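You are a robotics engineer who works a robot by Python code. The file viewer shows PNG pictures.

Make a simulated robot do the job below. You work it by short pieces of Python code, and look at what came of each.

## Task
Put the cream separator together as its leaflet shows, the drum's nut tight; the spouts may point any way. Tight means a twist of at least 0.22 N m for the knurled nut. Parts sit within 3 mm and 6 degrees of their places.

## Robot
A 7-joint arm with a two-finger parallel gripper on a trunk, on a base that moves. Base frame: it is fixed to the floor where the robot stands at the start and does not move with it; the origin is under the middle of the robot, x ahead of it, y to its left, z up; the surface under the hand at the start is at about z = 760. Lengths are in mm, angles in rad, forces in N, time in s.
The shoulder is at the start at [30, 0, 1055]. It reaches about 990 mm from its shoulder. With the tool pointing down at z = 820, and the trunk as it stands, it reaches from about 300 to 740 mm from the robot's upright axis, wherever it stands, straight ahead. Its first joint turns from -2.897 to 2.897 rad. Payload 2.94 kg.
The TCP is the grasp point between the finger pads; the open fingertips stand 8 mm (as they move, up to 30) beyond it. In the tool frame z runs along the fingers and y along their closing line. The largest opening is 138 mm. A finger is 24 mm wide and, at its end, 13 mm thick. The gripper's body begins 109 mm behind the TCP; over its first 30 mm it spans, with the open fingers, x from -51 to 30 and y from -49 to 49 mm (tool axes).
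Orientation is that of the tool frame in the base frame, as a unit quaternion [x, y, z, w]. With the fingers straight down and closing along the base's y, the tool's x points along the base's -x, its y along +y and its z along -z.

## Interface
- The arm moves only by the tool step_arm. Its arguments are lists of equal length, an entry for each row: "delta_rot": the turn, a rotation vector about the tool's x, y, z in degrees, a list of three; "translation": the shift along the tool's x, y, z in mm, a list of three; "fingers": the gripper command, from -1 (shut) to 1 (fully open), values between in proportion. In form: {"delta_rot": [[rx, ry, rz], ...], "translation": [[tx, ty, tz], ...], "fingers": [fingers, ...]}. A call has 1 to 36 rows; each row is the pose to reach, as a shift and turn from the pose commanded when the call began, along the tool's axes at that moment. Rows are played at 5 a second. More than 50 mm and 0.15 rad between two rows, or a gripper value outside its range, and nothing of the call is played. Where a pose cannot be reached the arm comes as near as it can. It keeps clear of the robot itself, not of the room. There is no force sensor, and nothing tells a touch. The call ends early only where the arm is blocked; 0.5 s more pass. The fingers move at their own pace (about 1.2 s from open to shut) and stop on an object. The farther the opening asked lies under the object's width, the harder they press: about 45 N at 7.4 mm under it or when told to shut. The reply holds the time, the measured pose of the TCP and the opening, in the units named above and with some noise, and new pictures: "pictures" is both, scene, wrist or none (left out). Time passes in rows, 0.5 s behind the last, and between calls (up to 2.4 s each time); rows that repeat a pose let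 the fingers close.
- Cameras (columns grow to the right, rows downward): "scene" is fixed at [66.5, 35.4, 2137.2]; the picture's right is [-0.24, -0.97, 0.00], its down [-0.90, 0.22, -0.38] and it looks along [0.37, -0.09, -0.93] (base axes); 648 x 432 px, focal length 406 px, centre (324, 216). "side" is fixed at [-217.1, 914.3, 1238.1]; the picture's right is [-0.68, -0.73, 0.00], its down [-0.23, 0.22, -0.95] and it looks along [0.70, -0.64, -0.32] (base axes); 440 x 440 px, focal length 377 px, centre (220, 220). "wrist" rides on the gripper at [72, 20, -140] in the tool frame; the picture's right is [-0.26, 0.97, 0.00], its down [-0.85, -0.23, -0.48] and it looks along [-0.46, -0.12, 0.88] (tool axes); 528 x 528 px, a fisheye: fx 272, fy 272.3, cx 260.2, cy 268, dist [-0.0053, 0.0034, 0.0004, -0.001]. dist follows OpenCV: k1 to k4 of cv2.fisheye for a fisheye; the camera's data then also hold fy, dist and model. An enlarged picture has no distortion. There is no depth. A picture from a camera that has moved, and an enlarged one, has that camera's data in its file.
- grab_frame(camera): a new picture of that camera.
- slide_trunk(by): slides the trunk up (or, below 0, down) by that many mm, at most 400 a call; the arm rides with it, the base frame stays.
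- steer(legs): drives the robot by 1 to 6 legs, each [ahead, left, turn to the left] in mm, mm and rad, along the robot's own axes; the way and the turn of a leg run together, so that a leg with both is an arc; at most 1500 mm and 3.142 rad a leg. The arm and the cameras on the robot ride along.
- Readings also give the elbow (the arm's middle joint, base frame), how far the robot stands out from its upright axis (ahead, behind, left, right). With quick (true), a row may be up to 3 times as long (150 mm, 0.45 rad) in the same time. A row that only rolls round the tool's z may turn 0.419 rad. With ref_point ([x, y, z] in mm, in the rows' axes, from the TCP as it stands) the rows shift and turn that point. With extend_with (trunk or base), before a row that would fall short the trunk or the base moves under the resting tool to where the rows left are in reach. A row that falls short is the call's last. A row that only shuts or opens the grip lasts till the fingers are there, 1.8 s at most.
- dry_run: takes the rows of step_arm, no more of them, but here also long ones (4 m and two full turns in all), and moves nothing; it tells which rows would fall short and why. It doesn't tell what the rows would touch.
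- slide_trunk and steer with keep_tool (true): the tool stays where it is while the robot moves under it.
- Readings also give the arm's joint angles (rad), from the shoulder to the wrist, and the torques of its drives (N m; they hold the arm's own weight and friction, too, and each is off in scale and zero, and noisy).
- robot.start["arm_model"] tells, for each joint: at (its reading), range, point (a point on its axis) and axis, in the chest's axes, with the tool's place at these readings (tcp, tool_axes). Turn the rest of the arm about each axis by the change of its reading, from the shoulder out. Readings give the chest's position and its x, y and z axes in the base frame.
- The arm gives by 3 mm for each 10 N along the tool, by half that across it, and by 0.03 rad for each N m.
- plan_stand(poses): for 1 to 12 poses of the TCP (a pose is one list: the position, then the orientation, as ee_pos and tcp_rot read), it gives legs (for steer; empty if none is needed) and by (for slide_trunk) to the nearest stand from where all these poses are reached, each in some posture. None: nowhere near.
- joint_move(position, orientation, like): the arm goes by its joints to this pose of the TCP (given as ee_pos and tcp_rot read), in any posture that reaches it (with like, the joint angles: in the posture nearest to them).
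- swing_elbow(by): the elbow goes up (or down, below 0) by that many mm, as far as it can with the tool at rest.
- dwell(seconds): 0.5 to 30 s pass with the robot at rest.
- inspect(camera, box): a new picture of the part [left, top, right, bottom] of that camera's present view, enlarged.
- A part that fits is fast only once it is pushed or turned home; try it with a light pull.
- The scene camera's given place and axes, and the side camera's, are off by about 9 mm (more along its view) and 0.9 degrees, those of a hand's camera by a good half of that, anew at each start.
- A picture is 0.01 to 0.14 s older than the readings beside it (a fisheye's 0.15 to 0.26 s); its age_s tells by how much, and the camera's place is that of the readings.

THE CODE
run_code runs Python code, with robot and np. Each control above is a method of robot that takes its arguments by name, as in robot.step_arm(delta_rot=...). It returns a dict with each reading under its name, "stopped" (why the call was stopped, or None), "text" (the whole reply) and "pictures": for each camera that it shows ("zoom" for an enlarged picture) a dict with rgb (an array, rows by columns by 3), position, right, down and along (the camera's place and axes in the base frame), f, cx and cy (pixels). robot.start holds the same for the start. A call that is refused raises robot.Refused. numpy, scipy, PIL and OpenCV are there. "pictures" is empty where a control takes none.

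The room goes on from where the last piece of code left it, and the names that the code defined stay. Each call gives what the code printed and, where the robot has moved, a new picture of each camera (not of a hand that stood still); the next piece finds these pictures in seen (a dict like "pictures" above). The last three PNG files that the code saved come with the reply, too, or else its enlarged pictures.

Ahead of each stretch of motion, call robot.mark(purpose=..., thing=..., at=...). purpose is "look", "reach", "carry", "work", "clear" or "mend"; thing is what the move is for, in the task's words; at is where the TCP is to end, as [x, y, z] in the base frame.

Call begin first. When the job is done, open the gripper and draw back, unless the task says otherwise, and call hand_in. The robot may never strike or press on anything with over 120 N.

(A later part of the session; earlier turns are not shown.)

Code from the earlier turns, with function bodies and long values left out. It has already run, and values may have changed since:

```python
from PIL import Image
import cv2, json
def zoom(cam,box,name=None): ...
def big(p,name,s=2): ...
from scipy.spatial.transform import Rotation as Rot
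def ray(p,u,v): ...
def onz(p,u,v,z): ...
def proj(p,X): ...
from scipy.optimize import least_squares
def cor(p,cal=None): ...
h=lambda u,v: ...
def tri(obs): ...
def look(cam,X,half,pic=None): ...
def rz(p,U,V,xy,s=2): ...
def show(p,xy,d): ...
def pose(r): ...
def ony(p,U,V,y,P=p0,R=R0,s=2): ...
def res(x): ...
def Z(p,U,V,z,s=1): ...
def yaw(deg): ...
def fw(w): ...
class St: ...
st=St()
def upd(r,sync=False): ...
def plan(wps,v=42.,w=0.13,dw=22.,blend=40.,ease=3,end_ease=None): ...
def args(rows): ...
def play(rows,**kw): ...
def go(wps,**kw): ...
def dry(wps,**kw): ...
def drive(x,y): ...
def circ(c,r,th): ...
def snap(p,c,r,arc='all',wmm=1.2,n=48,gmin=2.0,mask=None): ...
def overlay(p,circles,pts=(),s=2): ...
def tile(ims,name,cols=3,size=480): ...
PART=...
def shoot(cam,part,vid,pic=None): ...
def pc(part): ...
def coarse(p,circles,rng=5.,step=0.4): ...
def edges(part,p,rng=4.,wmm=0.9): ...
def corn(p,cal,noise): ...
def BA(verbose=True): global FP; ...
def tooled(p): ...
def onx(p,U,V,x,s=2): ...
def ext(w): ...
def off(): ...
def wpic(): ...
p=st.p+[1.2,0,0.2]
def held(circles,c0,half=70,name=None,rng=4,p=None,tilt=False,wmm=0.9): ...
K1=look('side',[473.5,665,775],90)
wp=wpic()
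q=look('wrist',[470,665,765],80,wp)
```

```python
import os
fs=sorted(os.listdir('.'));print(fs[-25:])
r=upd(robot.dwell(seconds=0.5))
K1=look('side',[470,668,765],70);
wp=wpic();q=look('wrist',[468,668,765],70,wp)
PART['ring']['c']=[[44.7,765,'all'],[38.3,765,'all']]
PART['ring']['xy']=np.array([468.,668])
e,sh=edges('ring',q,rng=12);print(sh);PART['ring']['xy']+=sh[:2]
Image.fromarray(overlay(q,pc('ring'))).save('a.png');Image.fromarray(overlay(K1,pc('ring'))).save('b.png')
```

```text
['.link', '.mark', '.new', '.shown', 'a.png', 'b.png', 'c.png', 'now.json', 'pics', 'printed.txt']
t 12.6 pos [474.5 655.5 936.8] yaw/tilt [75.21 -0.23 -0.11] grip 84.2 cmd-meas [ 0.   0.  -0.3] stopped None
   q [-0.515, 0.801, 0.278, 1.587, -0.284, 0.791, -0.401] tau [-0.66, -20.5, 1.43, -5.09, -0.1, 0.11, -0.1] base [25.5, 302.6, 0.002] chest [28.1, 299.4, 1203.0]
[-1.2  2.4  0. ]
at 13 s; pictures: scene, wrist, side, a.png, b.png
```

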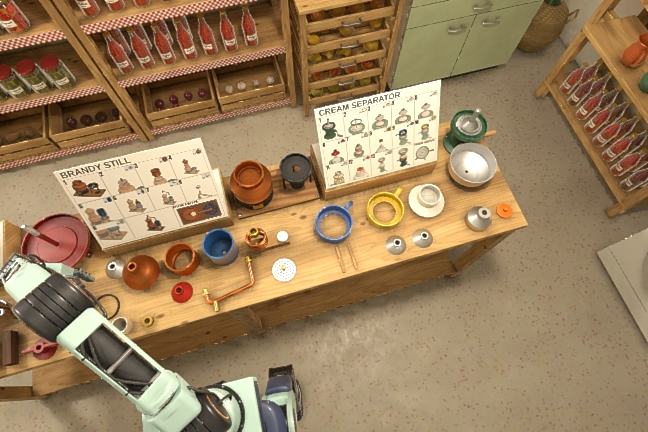

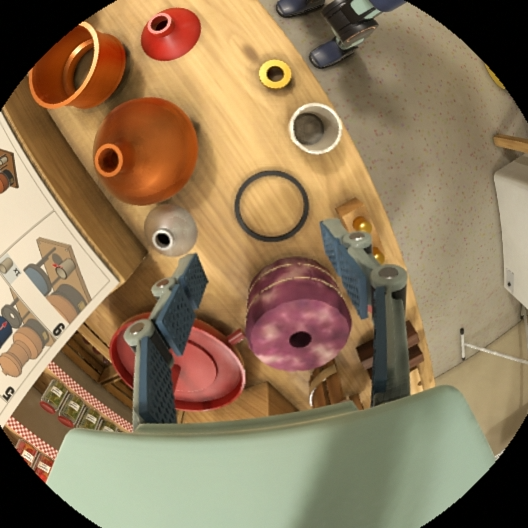

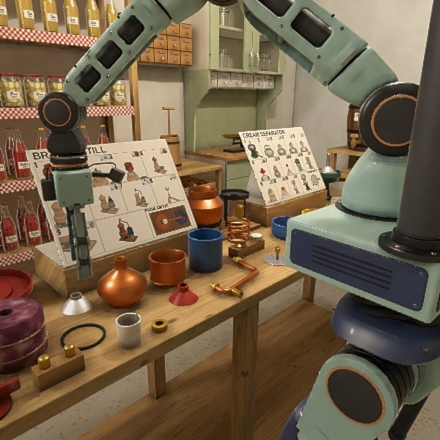

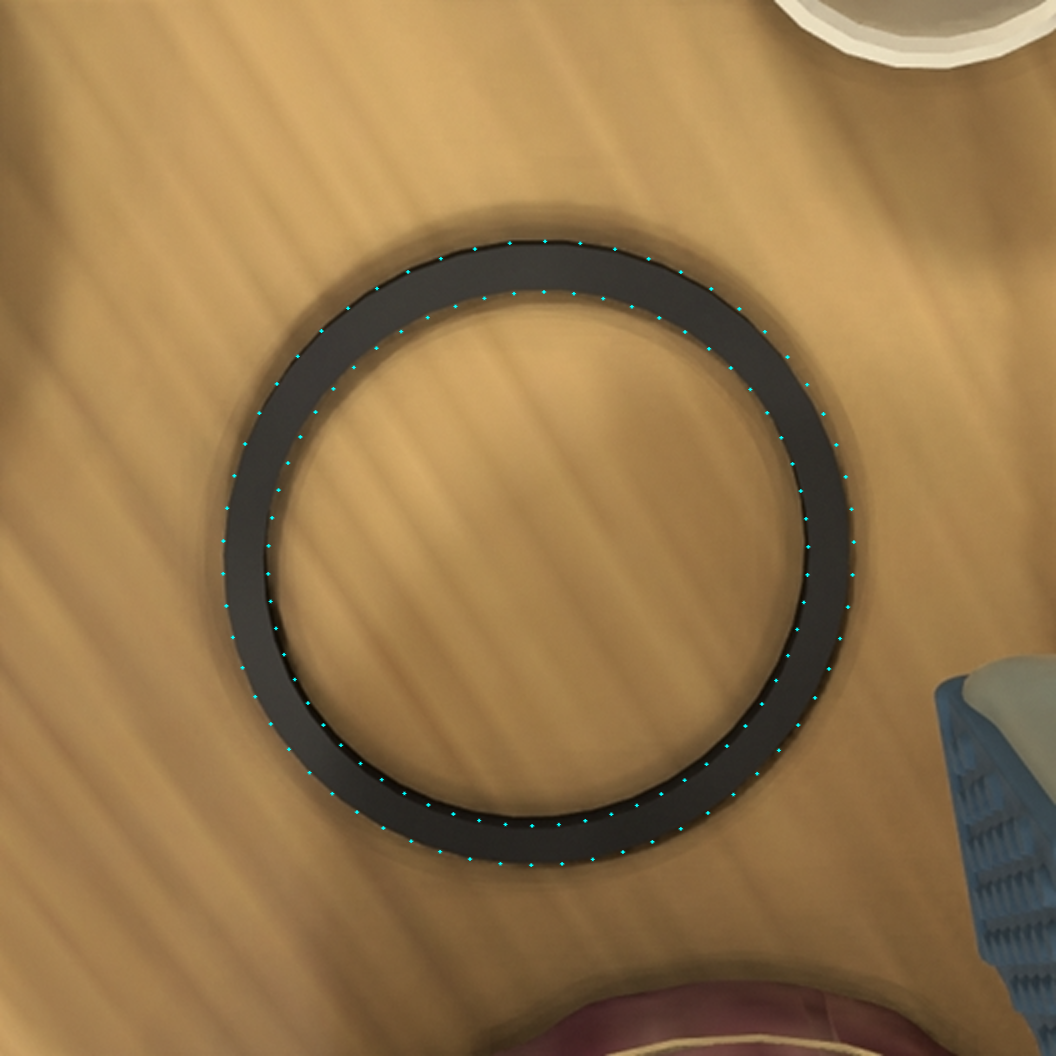

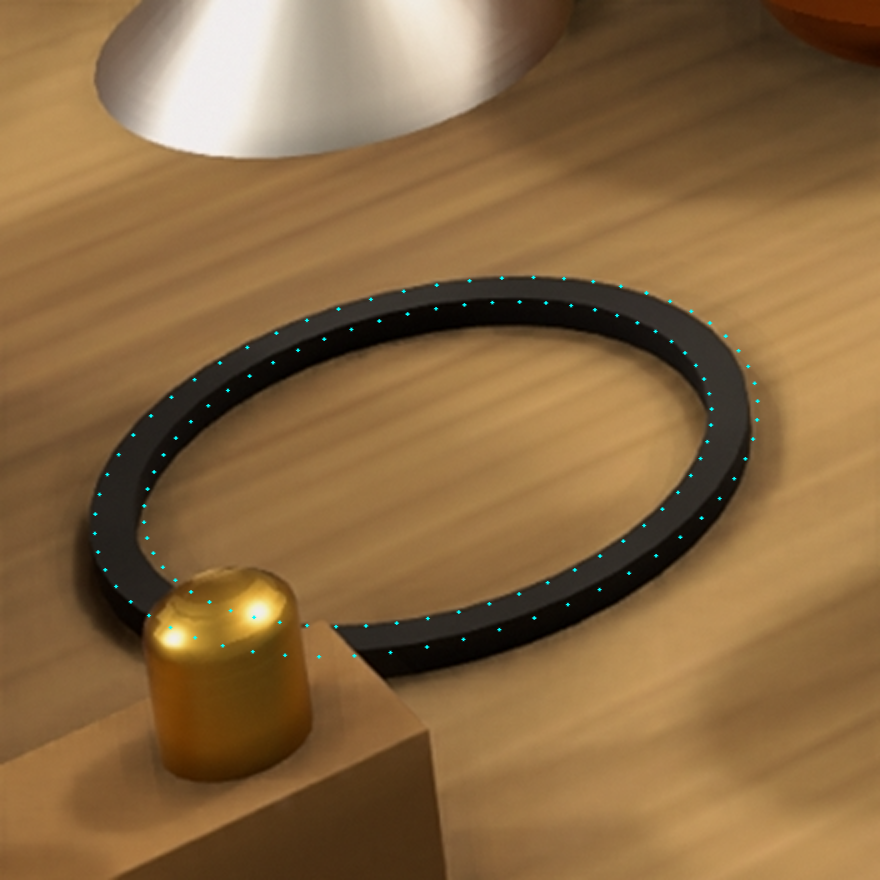

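```python
fs=sorted(os.listdir('pics'));print(fs[-22:])
H1=zoom('wrist',[135,240,225,330]);H1['cam']='wrist';big(H1,'a.png')
H2=zoom('wrist',[305,205,395,295]);H2['cam']='wrist';big(H2,'b.png')
K1=look('side',[474.5,655.5,925],55);big(K1,'c.png')
```

```text
['095_side.json', '095_side.png', '095_wrist.json', '095_wrist.png', '096_zoom.json', '096_zoom.png', '097_wrist.json', '097_wrist.png', '098_zoom.json', '098_zoom.png', '100_zoom.json', '100_zoom.png', '101_wrist.json', '101_wrist.png', '102_zoom.json', '102_zoom.png', '103_scene.json', '103_scene.png', '103_side.json', '103_side.png', '103_wrist.json', '103_wrist.png']
at 13 s; pictures: a.png, b.png, c.png
```

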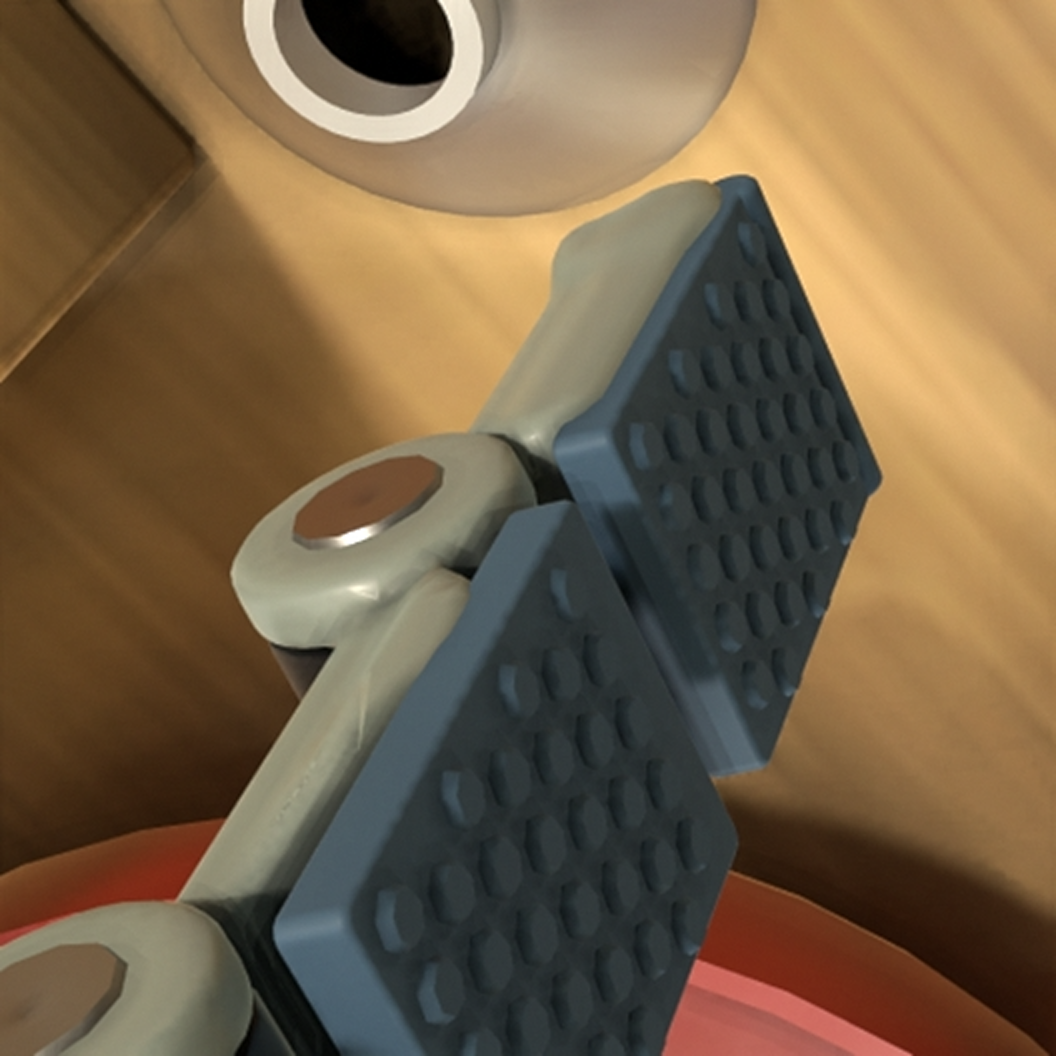

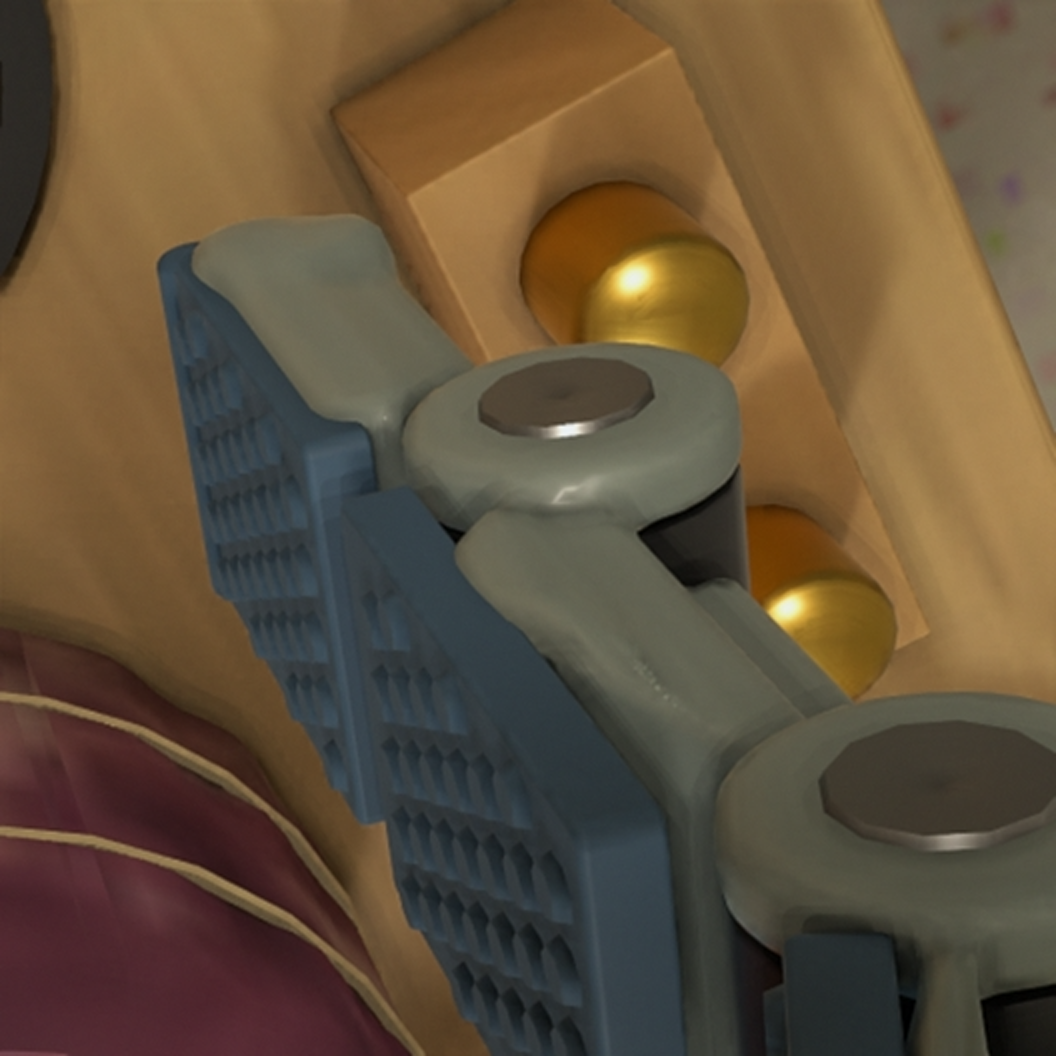

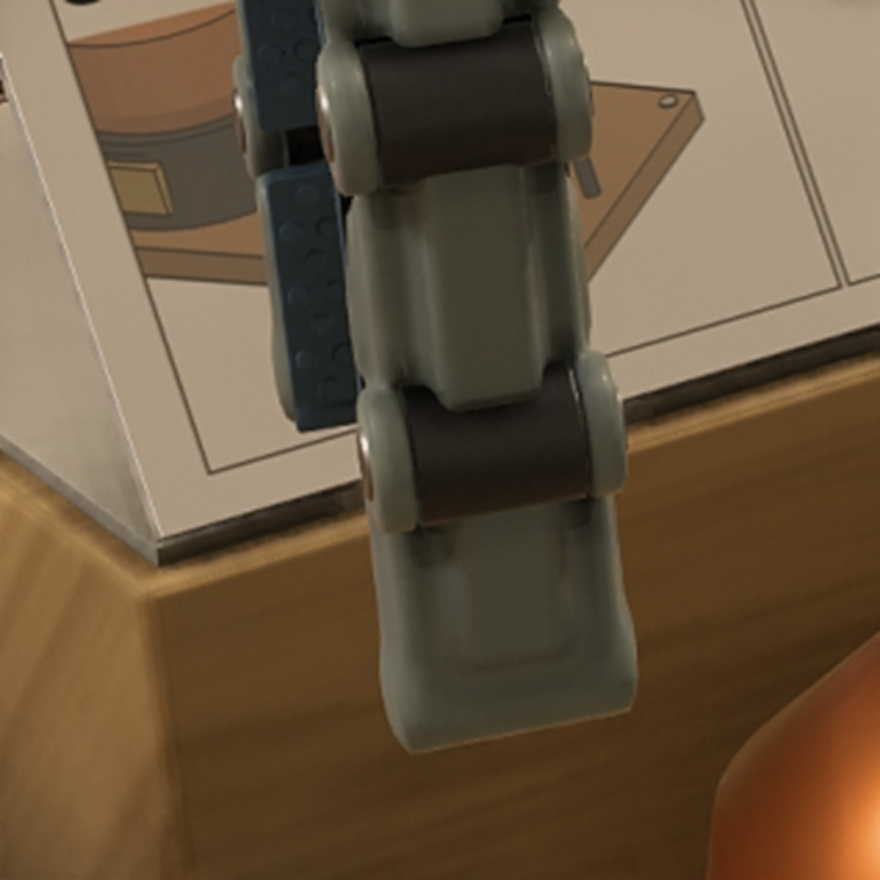

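```python
print('84',onx(H1,368,498,13.2),onx(H2,566,394,13.2),onx(H1,752,178,11.6),onx(H2,159,264,11.6),onx(H1,881,481,-11.6),onx(H2,214,592,-11.6))
zs=[f for f in fs if f.endswith('zoom.json')][-9:]
for f in zs:
    j=json.load(open('pics/'+f));print(f,str(j)[:230])
```

```text
84 [ 13.2 -55.4 -11.7] [ 13.2  56.4 -11.6] [ 11.6 -42.2  24.9] [11.6 42.7 24. ] [-11.6 -41.7  23.7] [-11.6  42.6  23.6]
084_zoom.json {'position': [435.4, 589.4, 925.1], 'right': [-0.8656, 0.5008, -0.0018], 'down': [0.4393, 0.7611, 0.4773], 'along': [0.2404, 0.4124, -0.8787], 'f': 594.0, 'cx': 260.3, 'cy': 296.8, 'age_s': 0.181}
085_zoom.json {'position': [-217.1, 914.3, 1238.1], 'right': [-0.6796, -0.7336, 0.0], 'down': [-0.2337, 0.2165, -0.9479], 'along': [0.6954, -0.6442, -0.3185], 'f': 2721.8, 'cx': 1168.5, 'cy': -555.4, 'age_s': 0.107}
089_zoom.json {'position': [435.3, 589.5, 927.2], 'right': [-0.8665, 0.4991, -0.0041], 'down': [0.437, 0.7626, 0.477], 'along': [0.2413, 0.4116, -0.8789], 'f': 600.4, 'cx': 260.2, 'cy': 301.0, 'age_s': 0.178}
090_zoom.json {'position': [-217.1, 914.3, 1238.1], 'right': [-0.6796, -0.7336, 0.0], 'down': [-0.2337, 0.2165, -0.9479], 'along': [0.6954, -0.6442, -0.3185], 'f': 2721.8, 'cx': 1168.5, 'cy': -555.4, 'age_s': 0.07}
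094_zoom.json {'position': [434.9, 589.3, 1074.7], 'right': [-0.8663, 0.4994, -0.0045], 'down': [0.4371, 0.7625, 0.4771], 'along': [0.2417, 0.4113, -0.8788], 'f': 591.8, 'cx': 267.2, 'cy': 295.1, 'age_s': 0.193}
096_zoom.json {'position': [-217.1, 914.3, 1238.1], 'right': [-0.6796, -0.7336, 0.0], 'down': [-0.2337, 0.2165, -0.9479], 'along': [0.6954, -0.6442, -0.3185], 'f': 2101.6, 'cx': 974.7, 'cy': -387.1, 'age_s': 0.119}
098_zoom.json {'position': [434.9, 589.3, 1074.7], 'right': [-0.8663, 0.4994, -0.0045], 'down': [0.4371, 0.7625, 0.4771], 'along': [0.2417, 0.4113, -0.8788], 'f': 956.6, 'cx': 233.8, 'cy': 509.9, 'age_s': 0.193}
100_zoom.json {'position': [-217.1, 914.3, 1238.1], 'right': [-0.6796, -0.7336, 0.0], 'down': [-0.2337, 0.2165, -0.9479], 'along': [0.6954, -0.6442, -0.3185], 'f': 2721.8, 'cx': 1197.4, 'cy': -605.9, 'age_s': 0.094}
102_zoom.json {'position': [434.9, 589.2, 1075.0], 'right': [-0.8663, 0.4995, -0.0044], 'down': [0.4371, 0.7624, 0.4772], 'along': [0.2416, 0.4115, -0.8788], 'f': 1108.6, 'cx': 218.7, 'cy': 535.8, 'age_s': 0.201}
at 13 s; pictures: none, as the robot has not moved
```

```python
def loadpic(n,cam):
    j=json.load(open(f'pics/{n}.json'));p={k:(np.array(v) if isinstance(v,list) else v) for k,v in j.items()};p['rgb']=np.array(Image.open(f'pics/{n}.png').convert('RGB'));p['cam']=cam;return p
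Q=loadpic('089_zoom','wrist')
print(onx(Q,53,681,13.2),onx(Q,989,455,13.2),onx(Q,223,542,11.6),onx(Q,808,393,11.6))
held([(44.7,0,'far'),(38.3,0,(-45,45)),(38.3,5,'far')],[0,0,21.5],name='a.png',p=Q)
im=Q['rgb'];Image.fromarray(np.hstack([cv2.resize(im[250:370,60:180],None,fx=6,fy=6,interpolation=cv2.INTER_CUBIC),cv2.resize(im[170:290,370:490],None,fx=6,fy=6,interpolation=cv2.INTER_CUBIC)])).save('b.png')
```

```text
[ 13.2 -57.3 -12.8] [ 13.2  58.2 -13.1] [ 11.6 -43.7  23.5] [11.6 45.2 23.7]
in tool frame [ 0.39  0.58 21.34] tilt [ 0. -0.] median px 0.37
at 13 s; pictures: a.png, b.png
```

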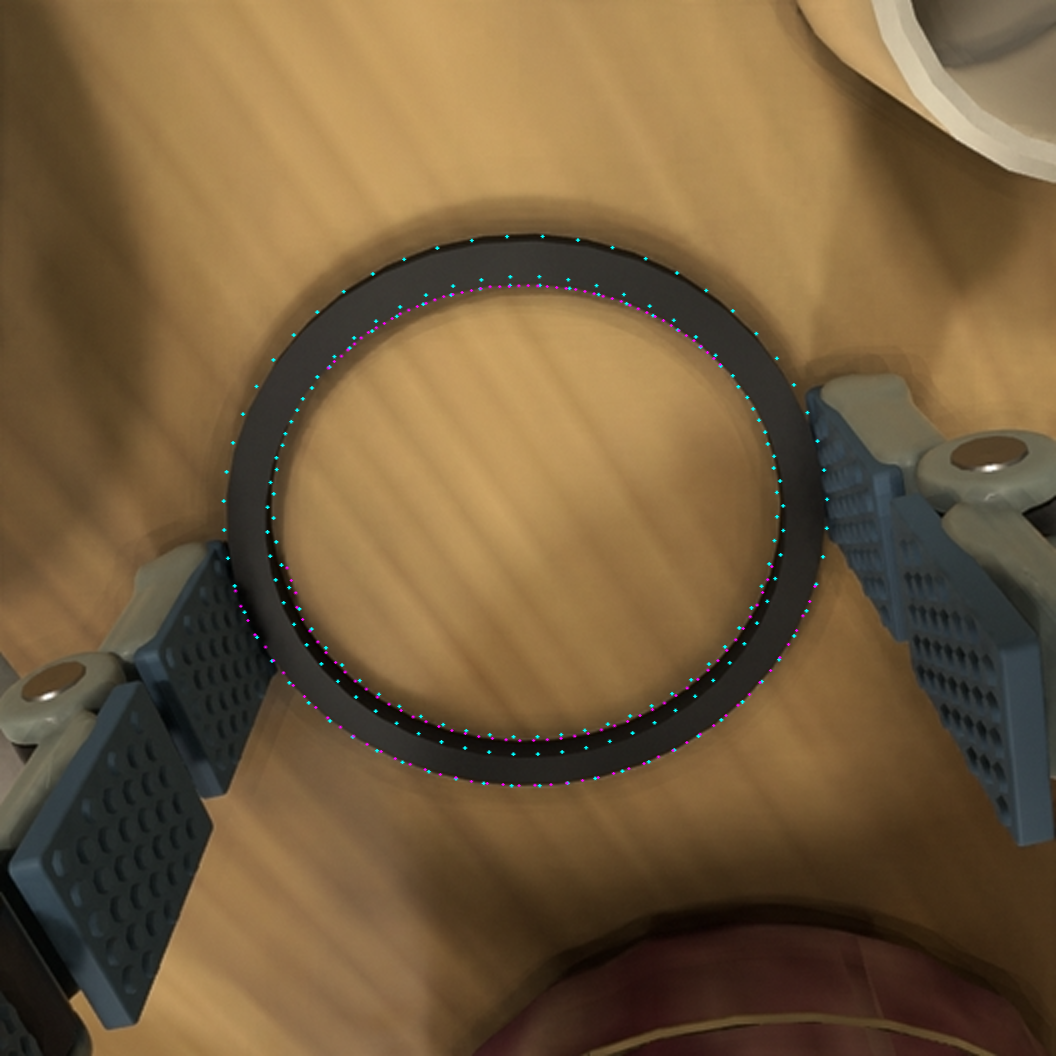

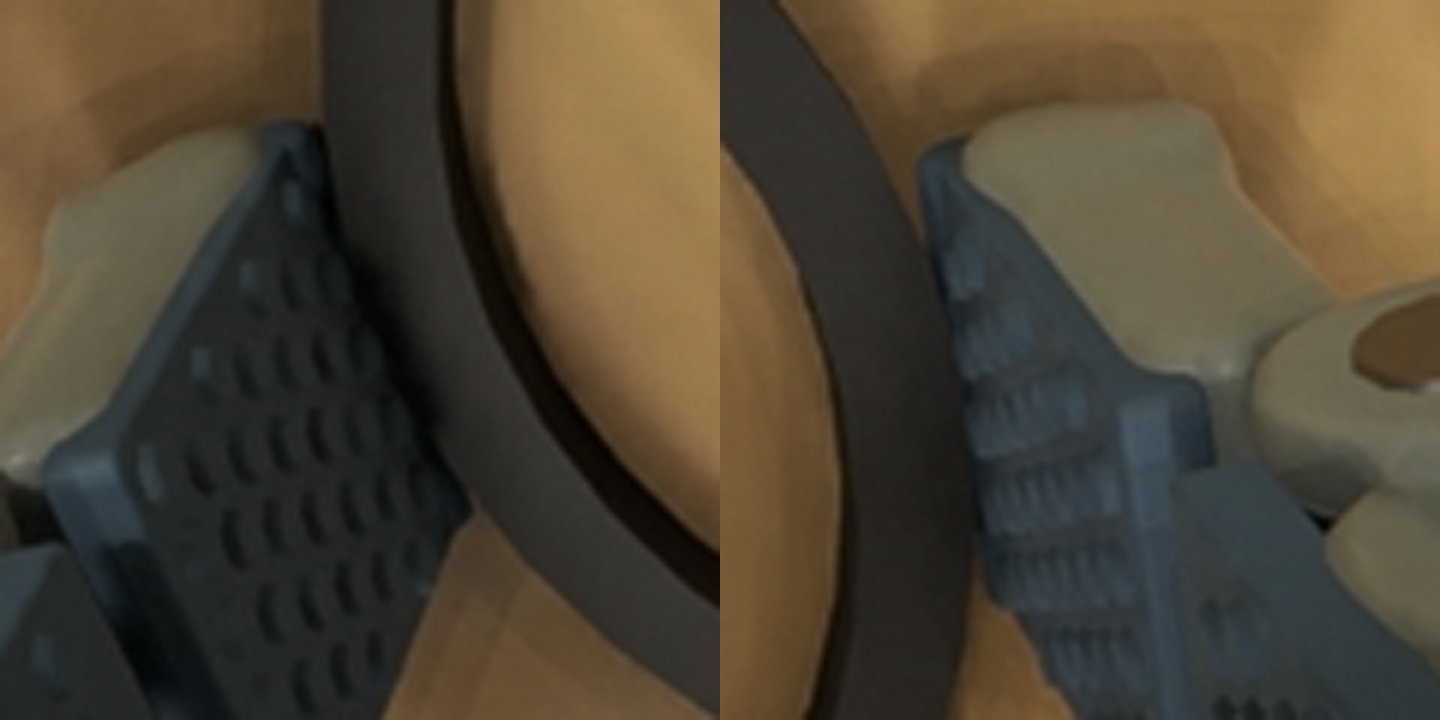

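```python
print(Z(H2,333,108,760,2),Z(H2,408,194,790,2))
robot.mark(purpose='mend',thing='rubber ring',at=[467,671,784])
tgt=np.array([467.2,671.0,783.6])
r=go([(tgt+[0,0,70],yaw(83),100),(tgt+[0,0,20],),(tgt+[0,0,0.3],)],v=[40,30,12])
RC=[(44.7,0,'far'),(38.3,0,(-45,45)),(38.3,5,'far')]
c=held(RC,[0,0,19],name='a.png')
```

```text
[399.5 709.3 760. ] [399.4 710.6 790. ]
t 14.7 pos [466.2 671.5 783.3] yaw/tilt [ 8.262e+01  1.000e-02 -1.600e-01] grip 99.8 cmd-meas [ 1.  -0.5  0.6] stopped None
   q [-0.583, 1.124, 0.229, 1.471, -0.377, 0.592, -0.443] tau [-0.36, -23.01, 1.32, -3.15, -0.06, 0.13, -0.13] base [25.5, 302.6, 0.002] chest [28.1, 299.4, 1203.1]
in tool frame [-0.49 -1.25 20.01] tilt [-0.  0.] median px 0.99
at 15 s; pictures: scene, wrist, side, a.png
```

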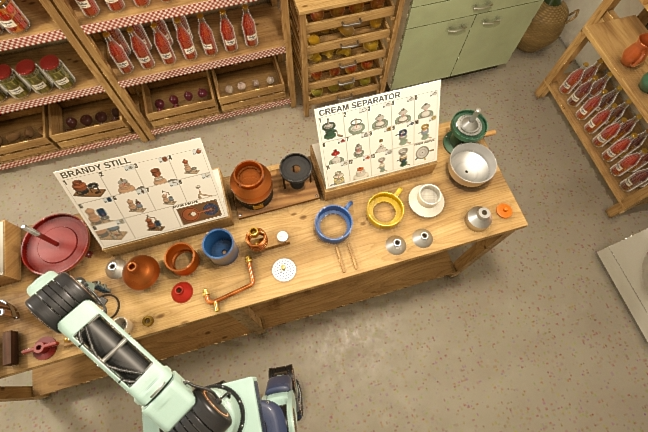

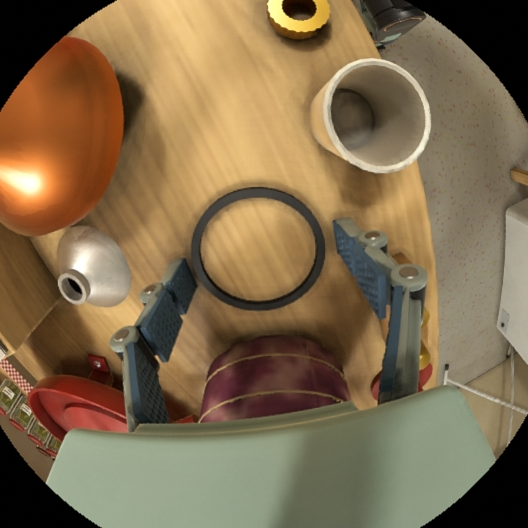

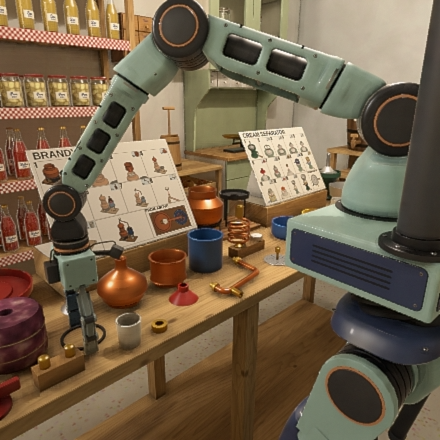

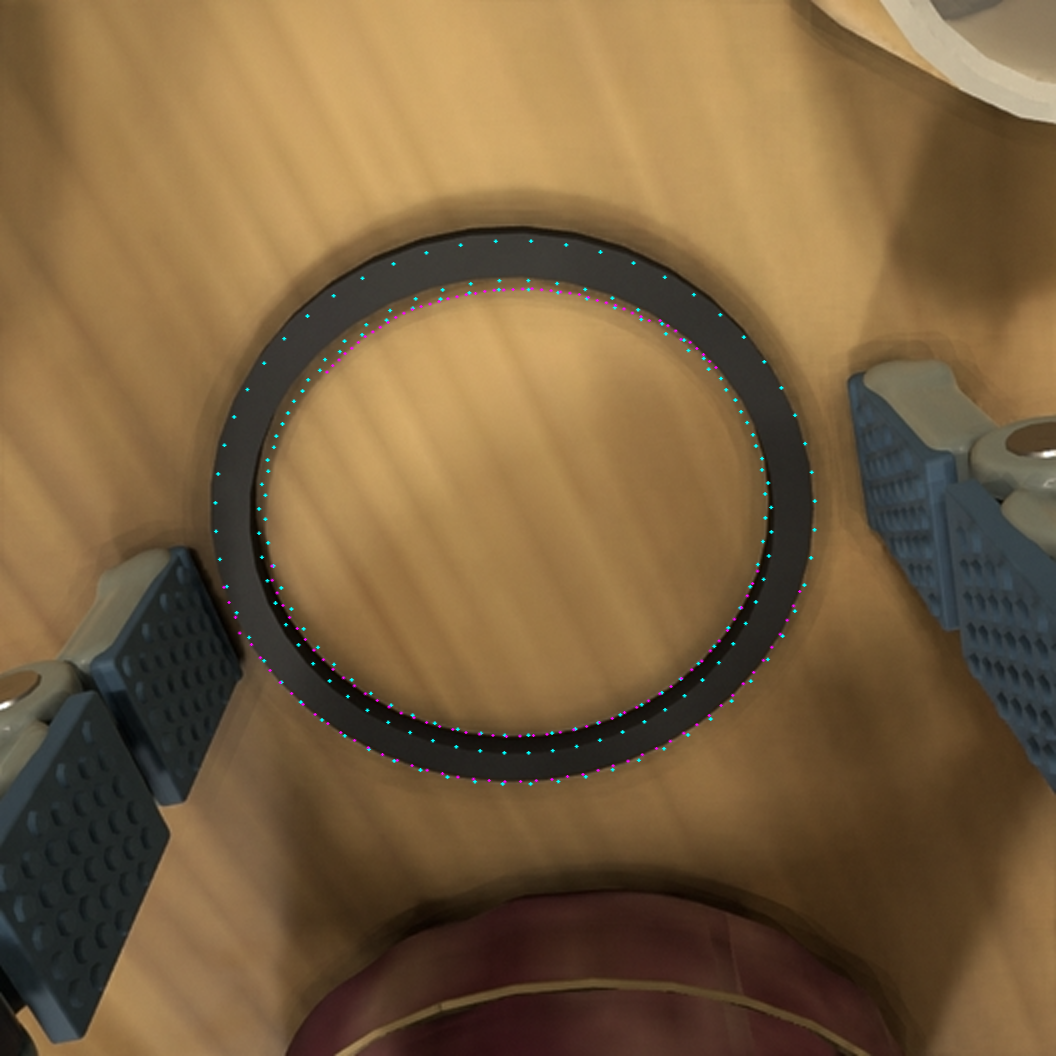

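```python
p=st.p+[1.2,0,-0.3]
r=play([(p,st.R,92.),(p,st.R,86.5),(p,st.R,86.5),(p,st.R,86.5)])
c=held(RC,[0.5,0.5,19],name='a.png',wmm=1.6,rng=2)
H1=zoom('wrist',[165,240,225,300]);H1['cam']='wrist';big(H1,'b.png')
H2=zoom('wrist',[305,205,365,265]);H2['cam']='wrist';big(H2,'c.png')
```

```text
t 15.8 pos [466.5 671.4 786.1] yaw/tilt [82.62  0.   -0.  ] grip 87.3 cmd-meas [ 1.9 -0.4 -2.5] stopped None
   q [-0.579, 1.122, 0.23, 1.47, -0.377, 0.595, -0.445] tau [0.04, -20.49, 0.8, -3.81, -0.24, -0.04, -0.05] base [25.5, 302.6, 0.002] chest [27.8, 299.2, 1203.1]
in tool frame [ 2.    0.65 18.96] tilt [ 0. -0.] median px 0.37
at 16 s; pictures: scene, wrist, side, a.png, b.png, c.png
```

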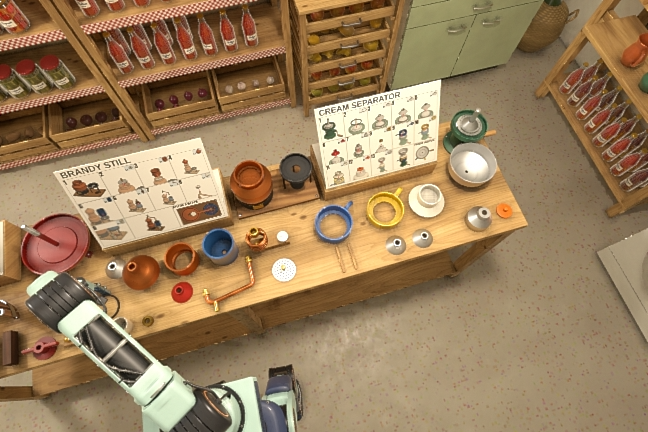

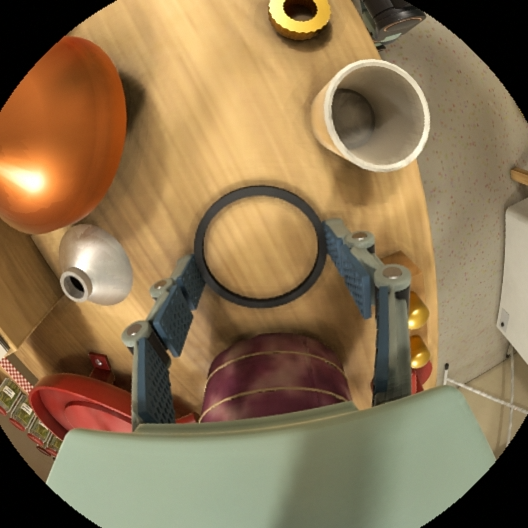

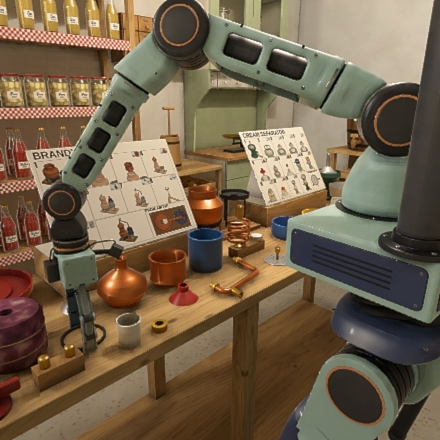

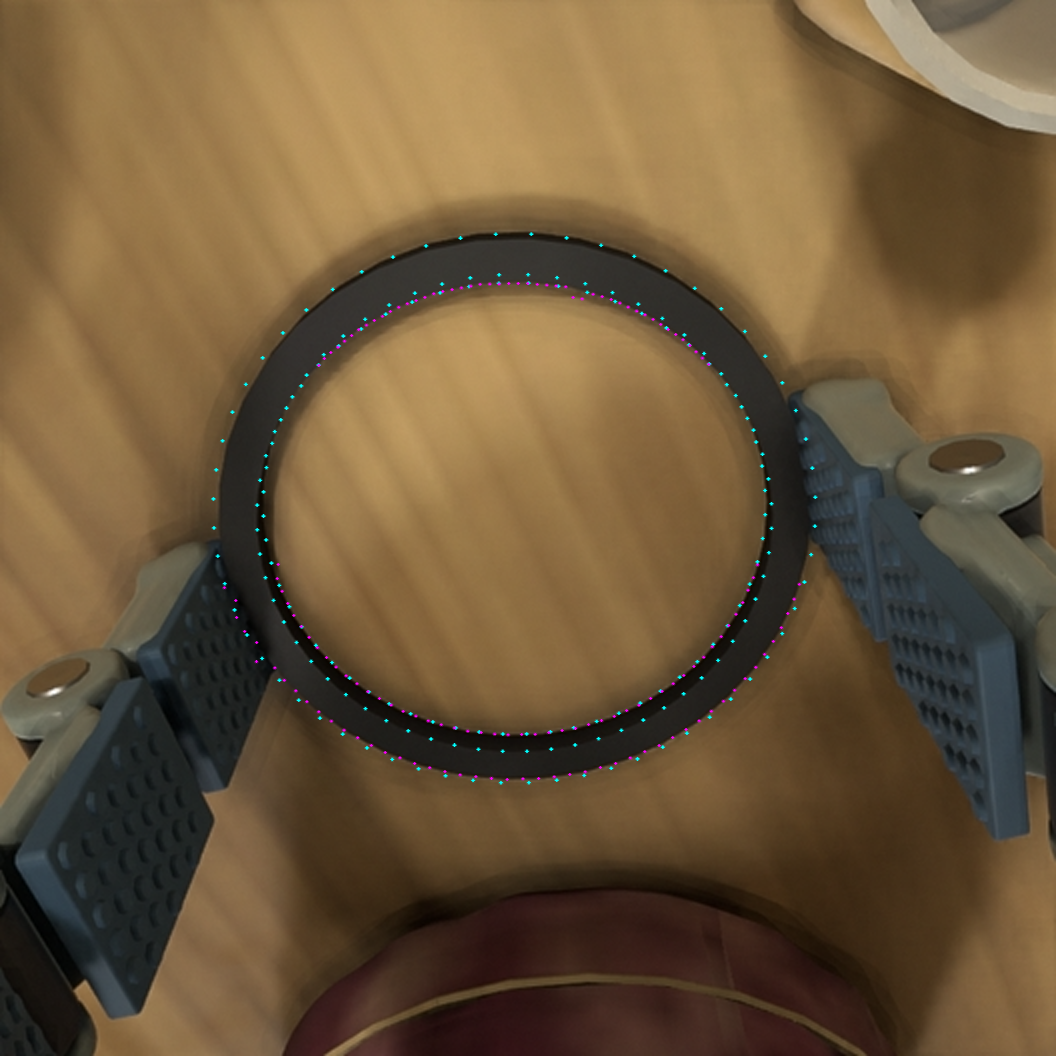

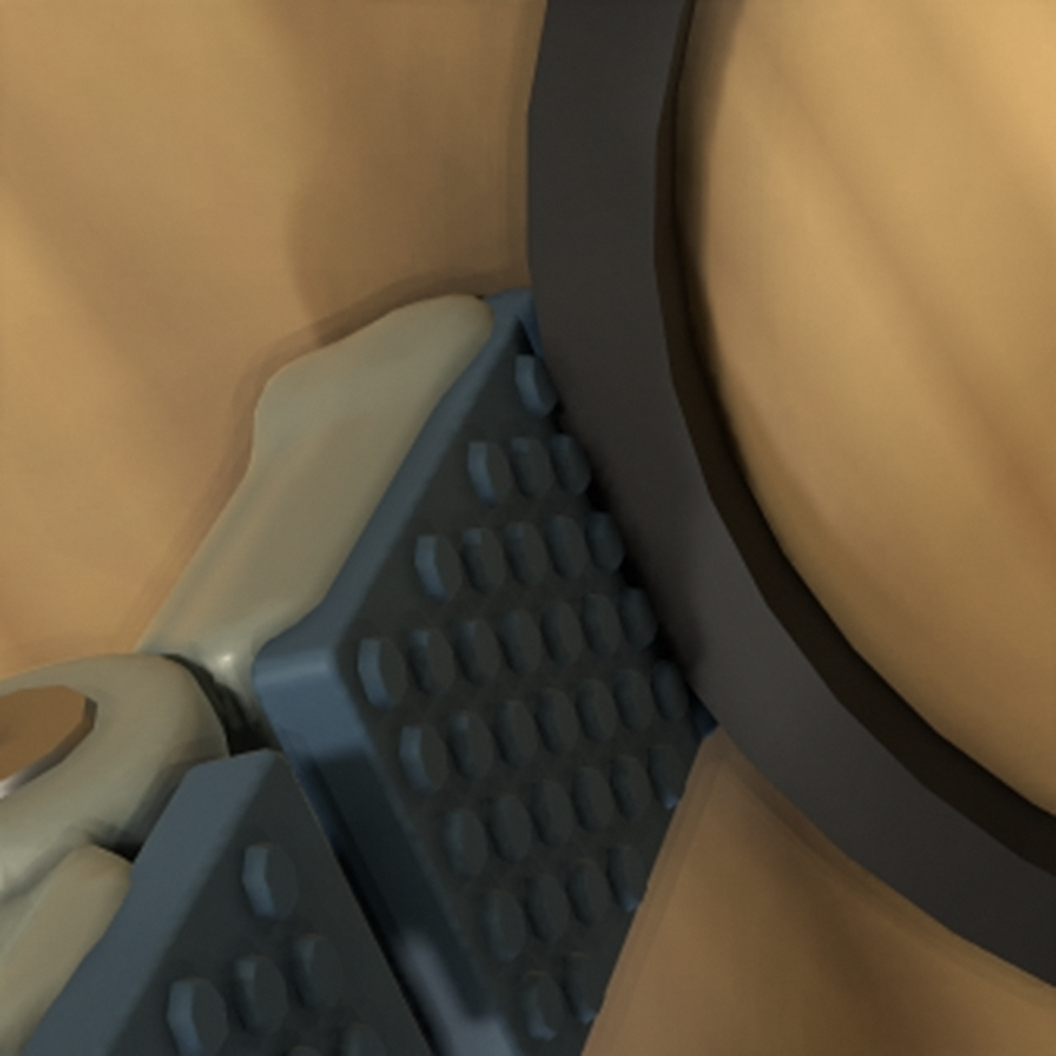

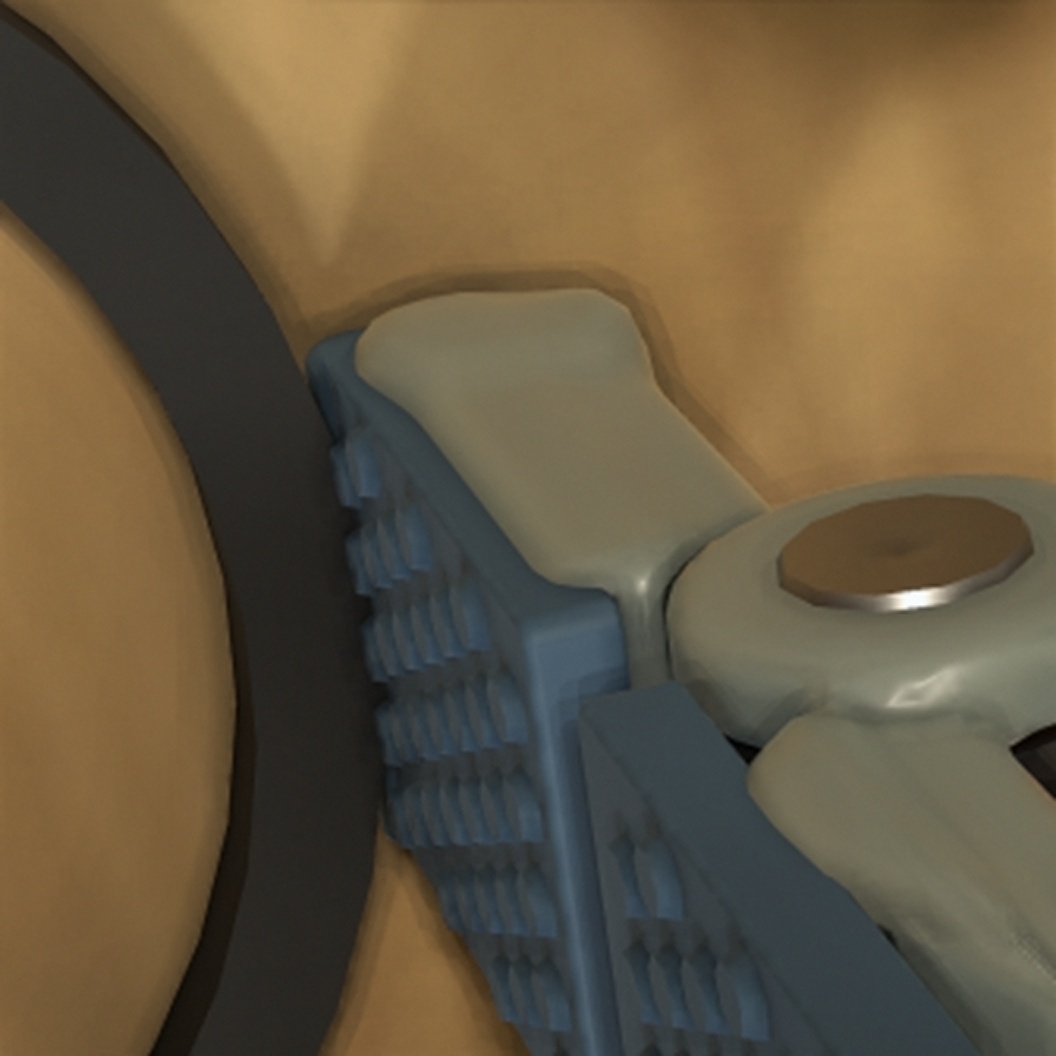

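```python
robot.mark(purpose='carry',thing='rubber ring',at=[792,-705,913])
r=go([(st.p+[0,0,30],)],v=8)
c=held(RC,[1.5,0.5,19],name='a.png',wmm=1.6,rng=2,tilt=True)
K1=look('side',[467,671,795],60);big(K1,'b.png')
```

```text
t 17.3 pos [467.2 671.5 813.4] yaw/tilt [82.62  0.   -0.  ] grip 87.3 cmd-meas [ 1.2 -0.5  0.2] stopped None
   q [-0.571, 1.058, 0.243, 1.504, -0.368, 0.625, -0.449] tau [-0.03, -21.88, 1.7, -3.6, -0.12, 0.16, -0.14] base [25.5, 302.6, 0.002] chest [28.1, 299.4, 1203.1]
in tool frame [ 1.95  0.5  19.64] tilt [-0.6  0.1] median px 0.3
at 17 s; pictures: scene, wrist, side, a.png, b.png
```

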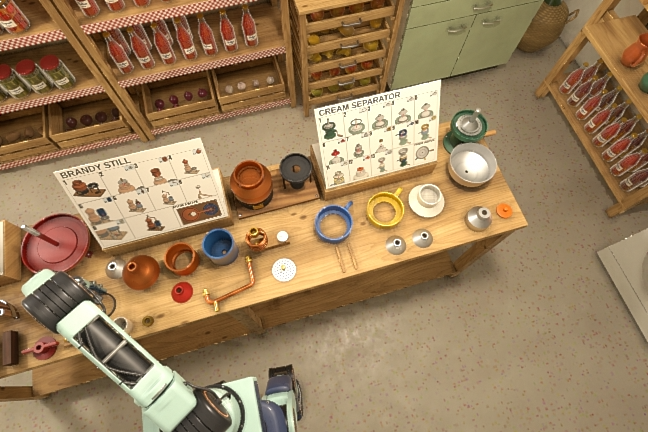

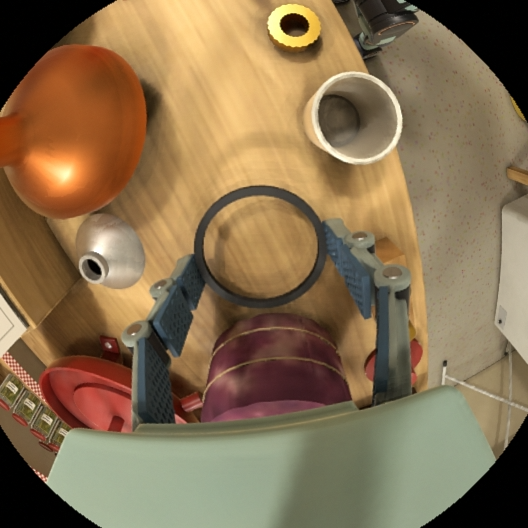

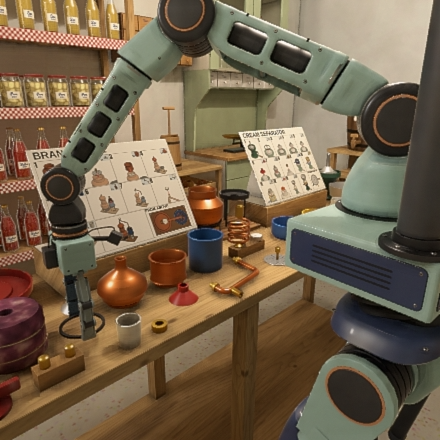

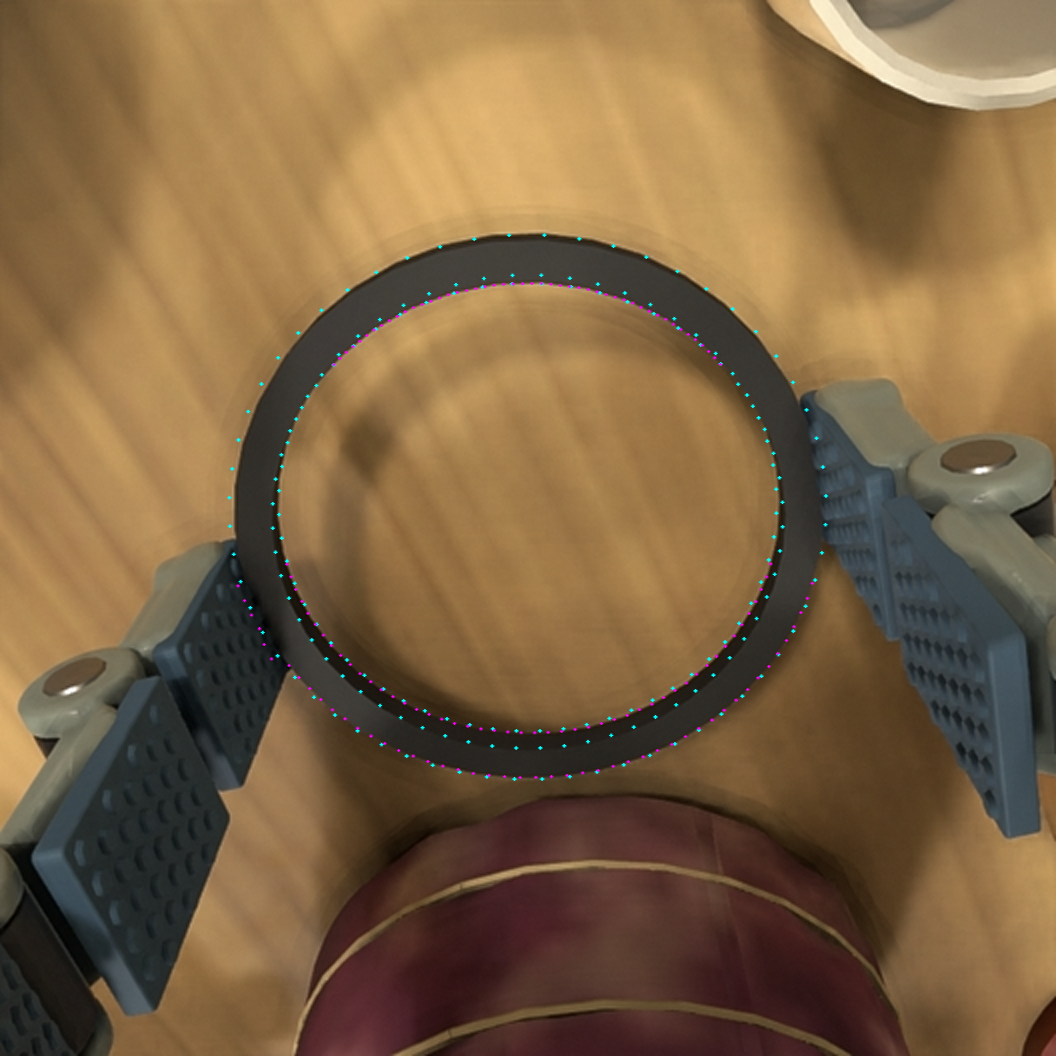

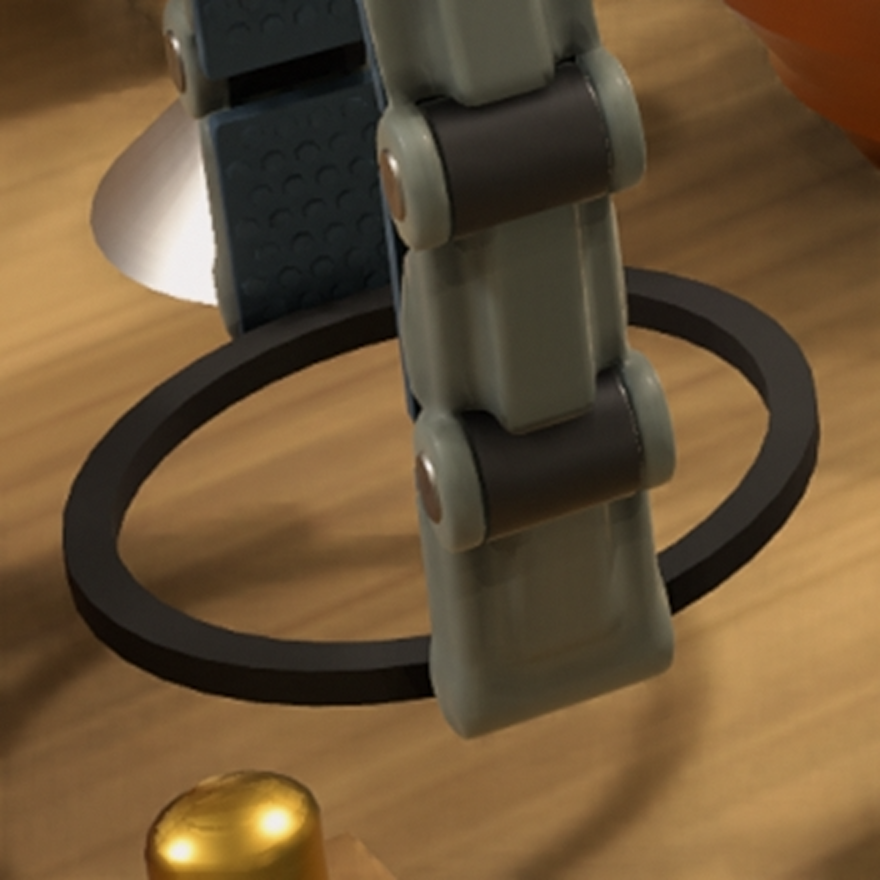

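```python
r=go([([468,668,950],yaw(80)),([545,280,1030],yaw(0))],v=36,blend=70,ease=4)
c=held(RC,[1.9,0.5,19.5],name='a.png',wmm=1.6,rng=2,tilt=True)
```

```text
t 21.4 pos [ 543.2  279.8 1028.8] yaw/tilt [-0.34  0.34  0.12] grip 87.3 cmd-meas [1.8 0.2 1.2] stopped None
   q [0.01, 0.496, -0.04, 1.791, 0.026, 0.862, -0.058] tau [-0.53, -16.67, -1.12, -5.35, -0.18, 0.21, -0.1] base [25.5, 302.6, 0.002] chest [28.1, 299.4, 1203.1]
in tool frame [ 2.09  0.71 18.75] tilt [0.1 0. ] median px 0.25
at 21 s; pictures: scene, wrist, side, a.png
```

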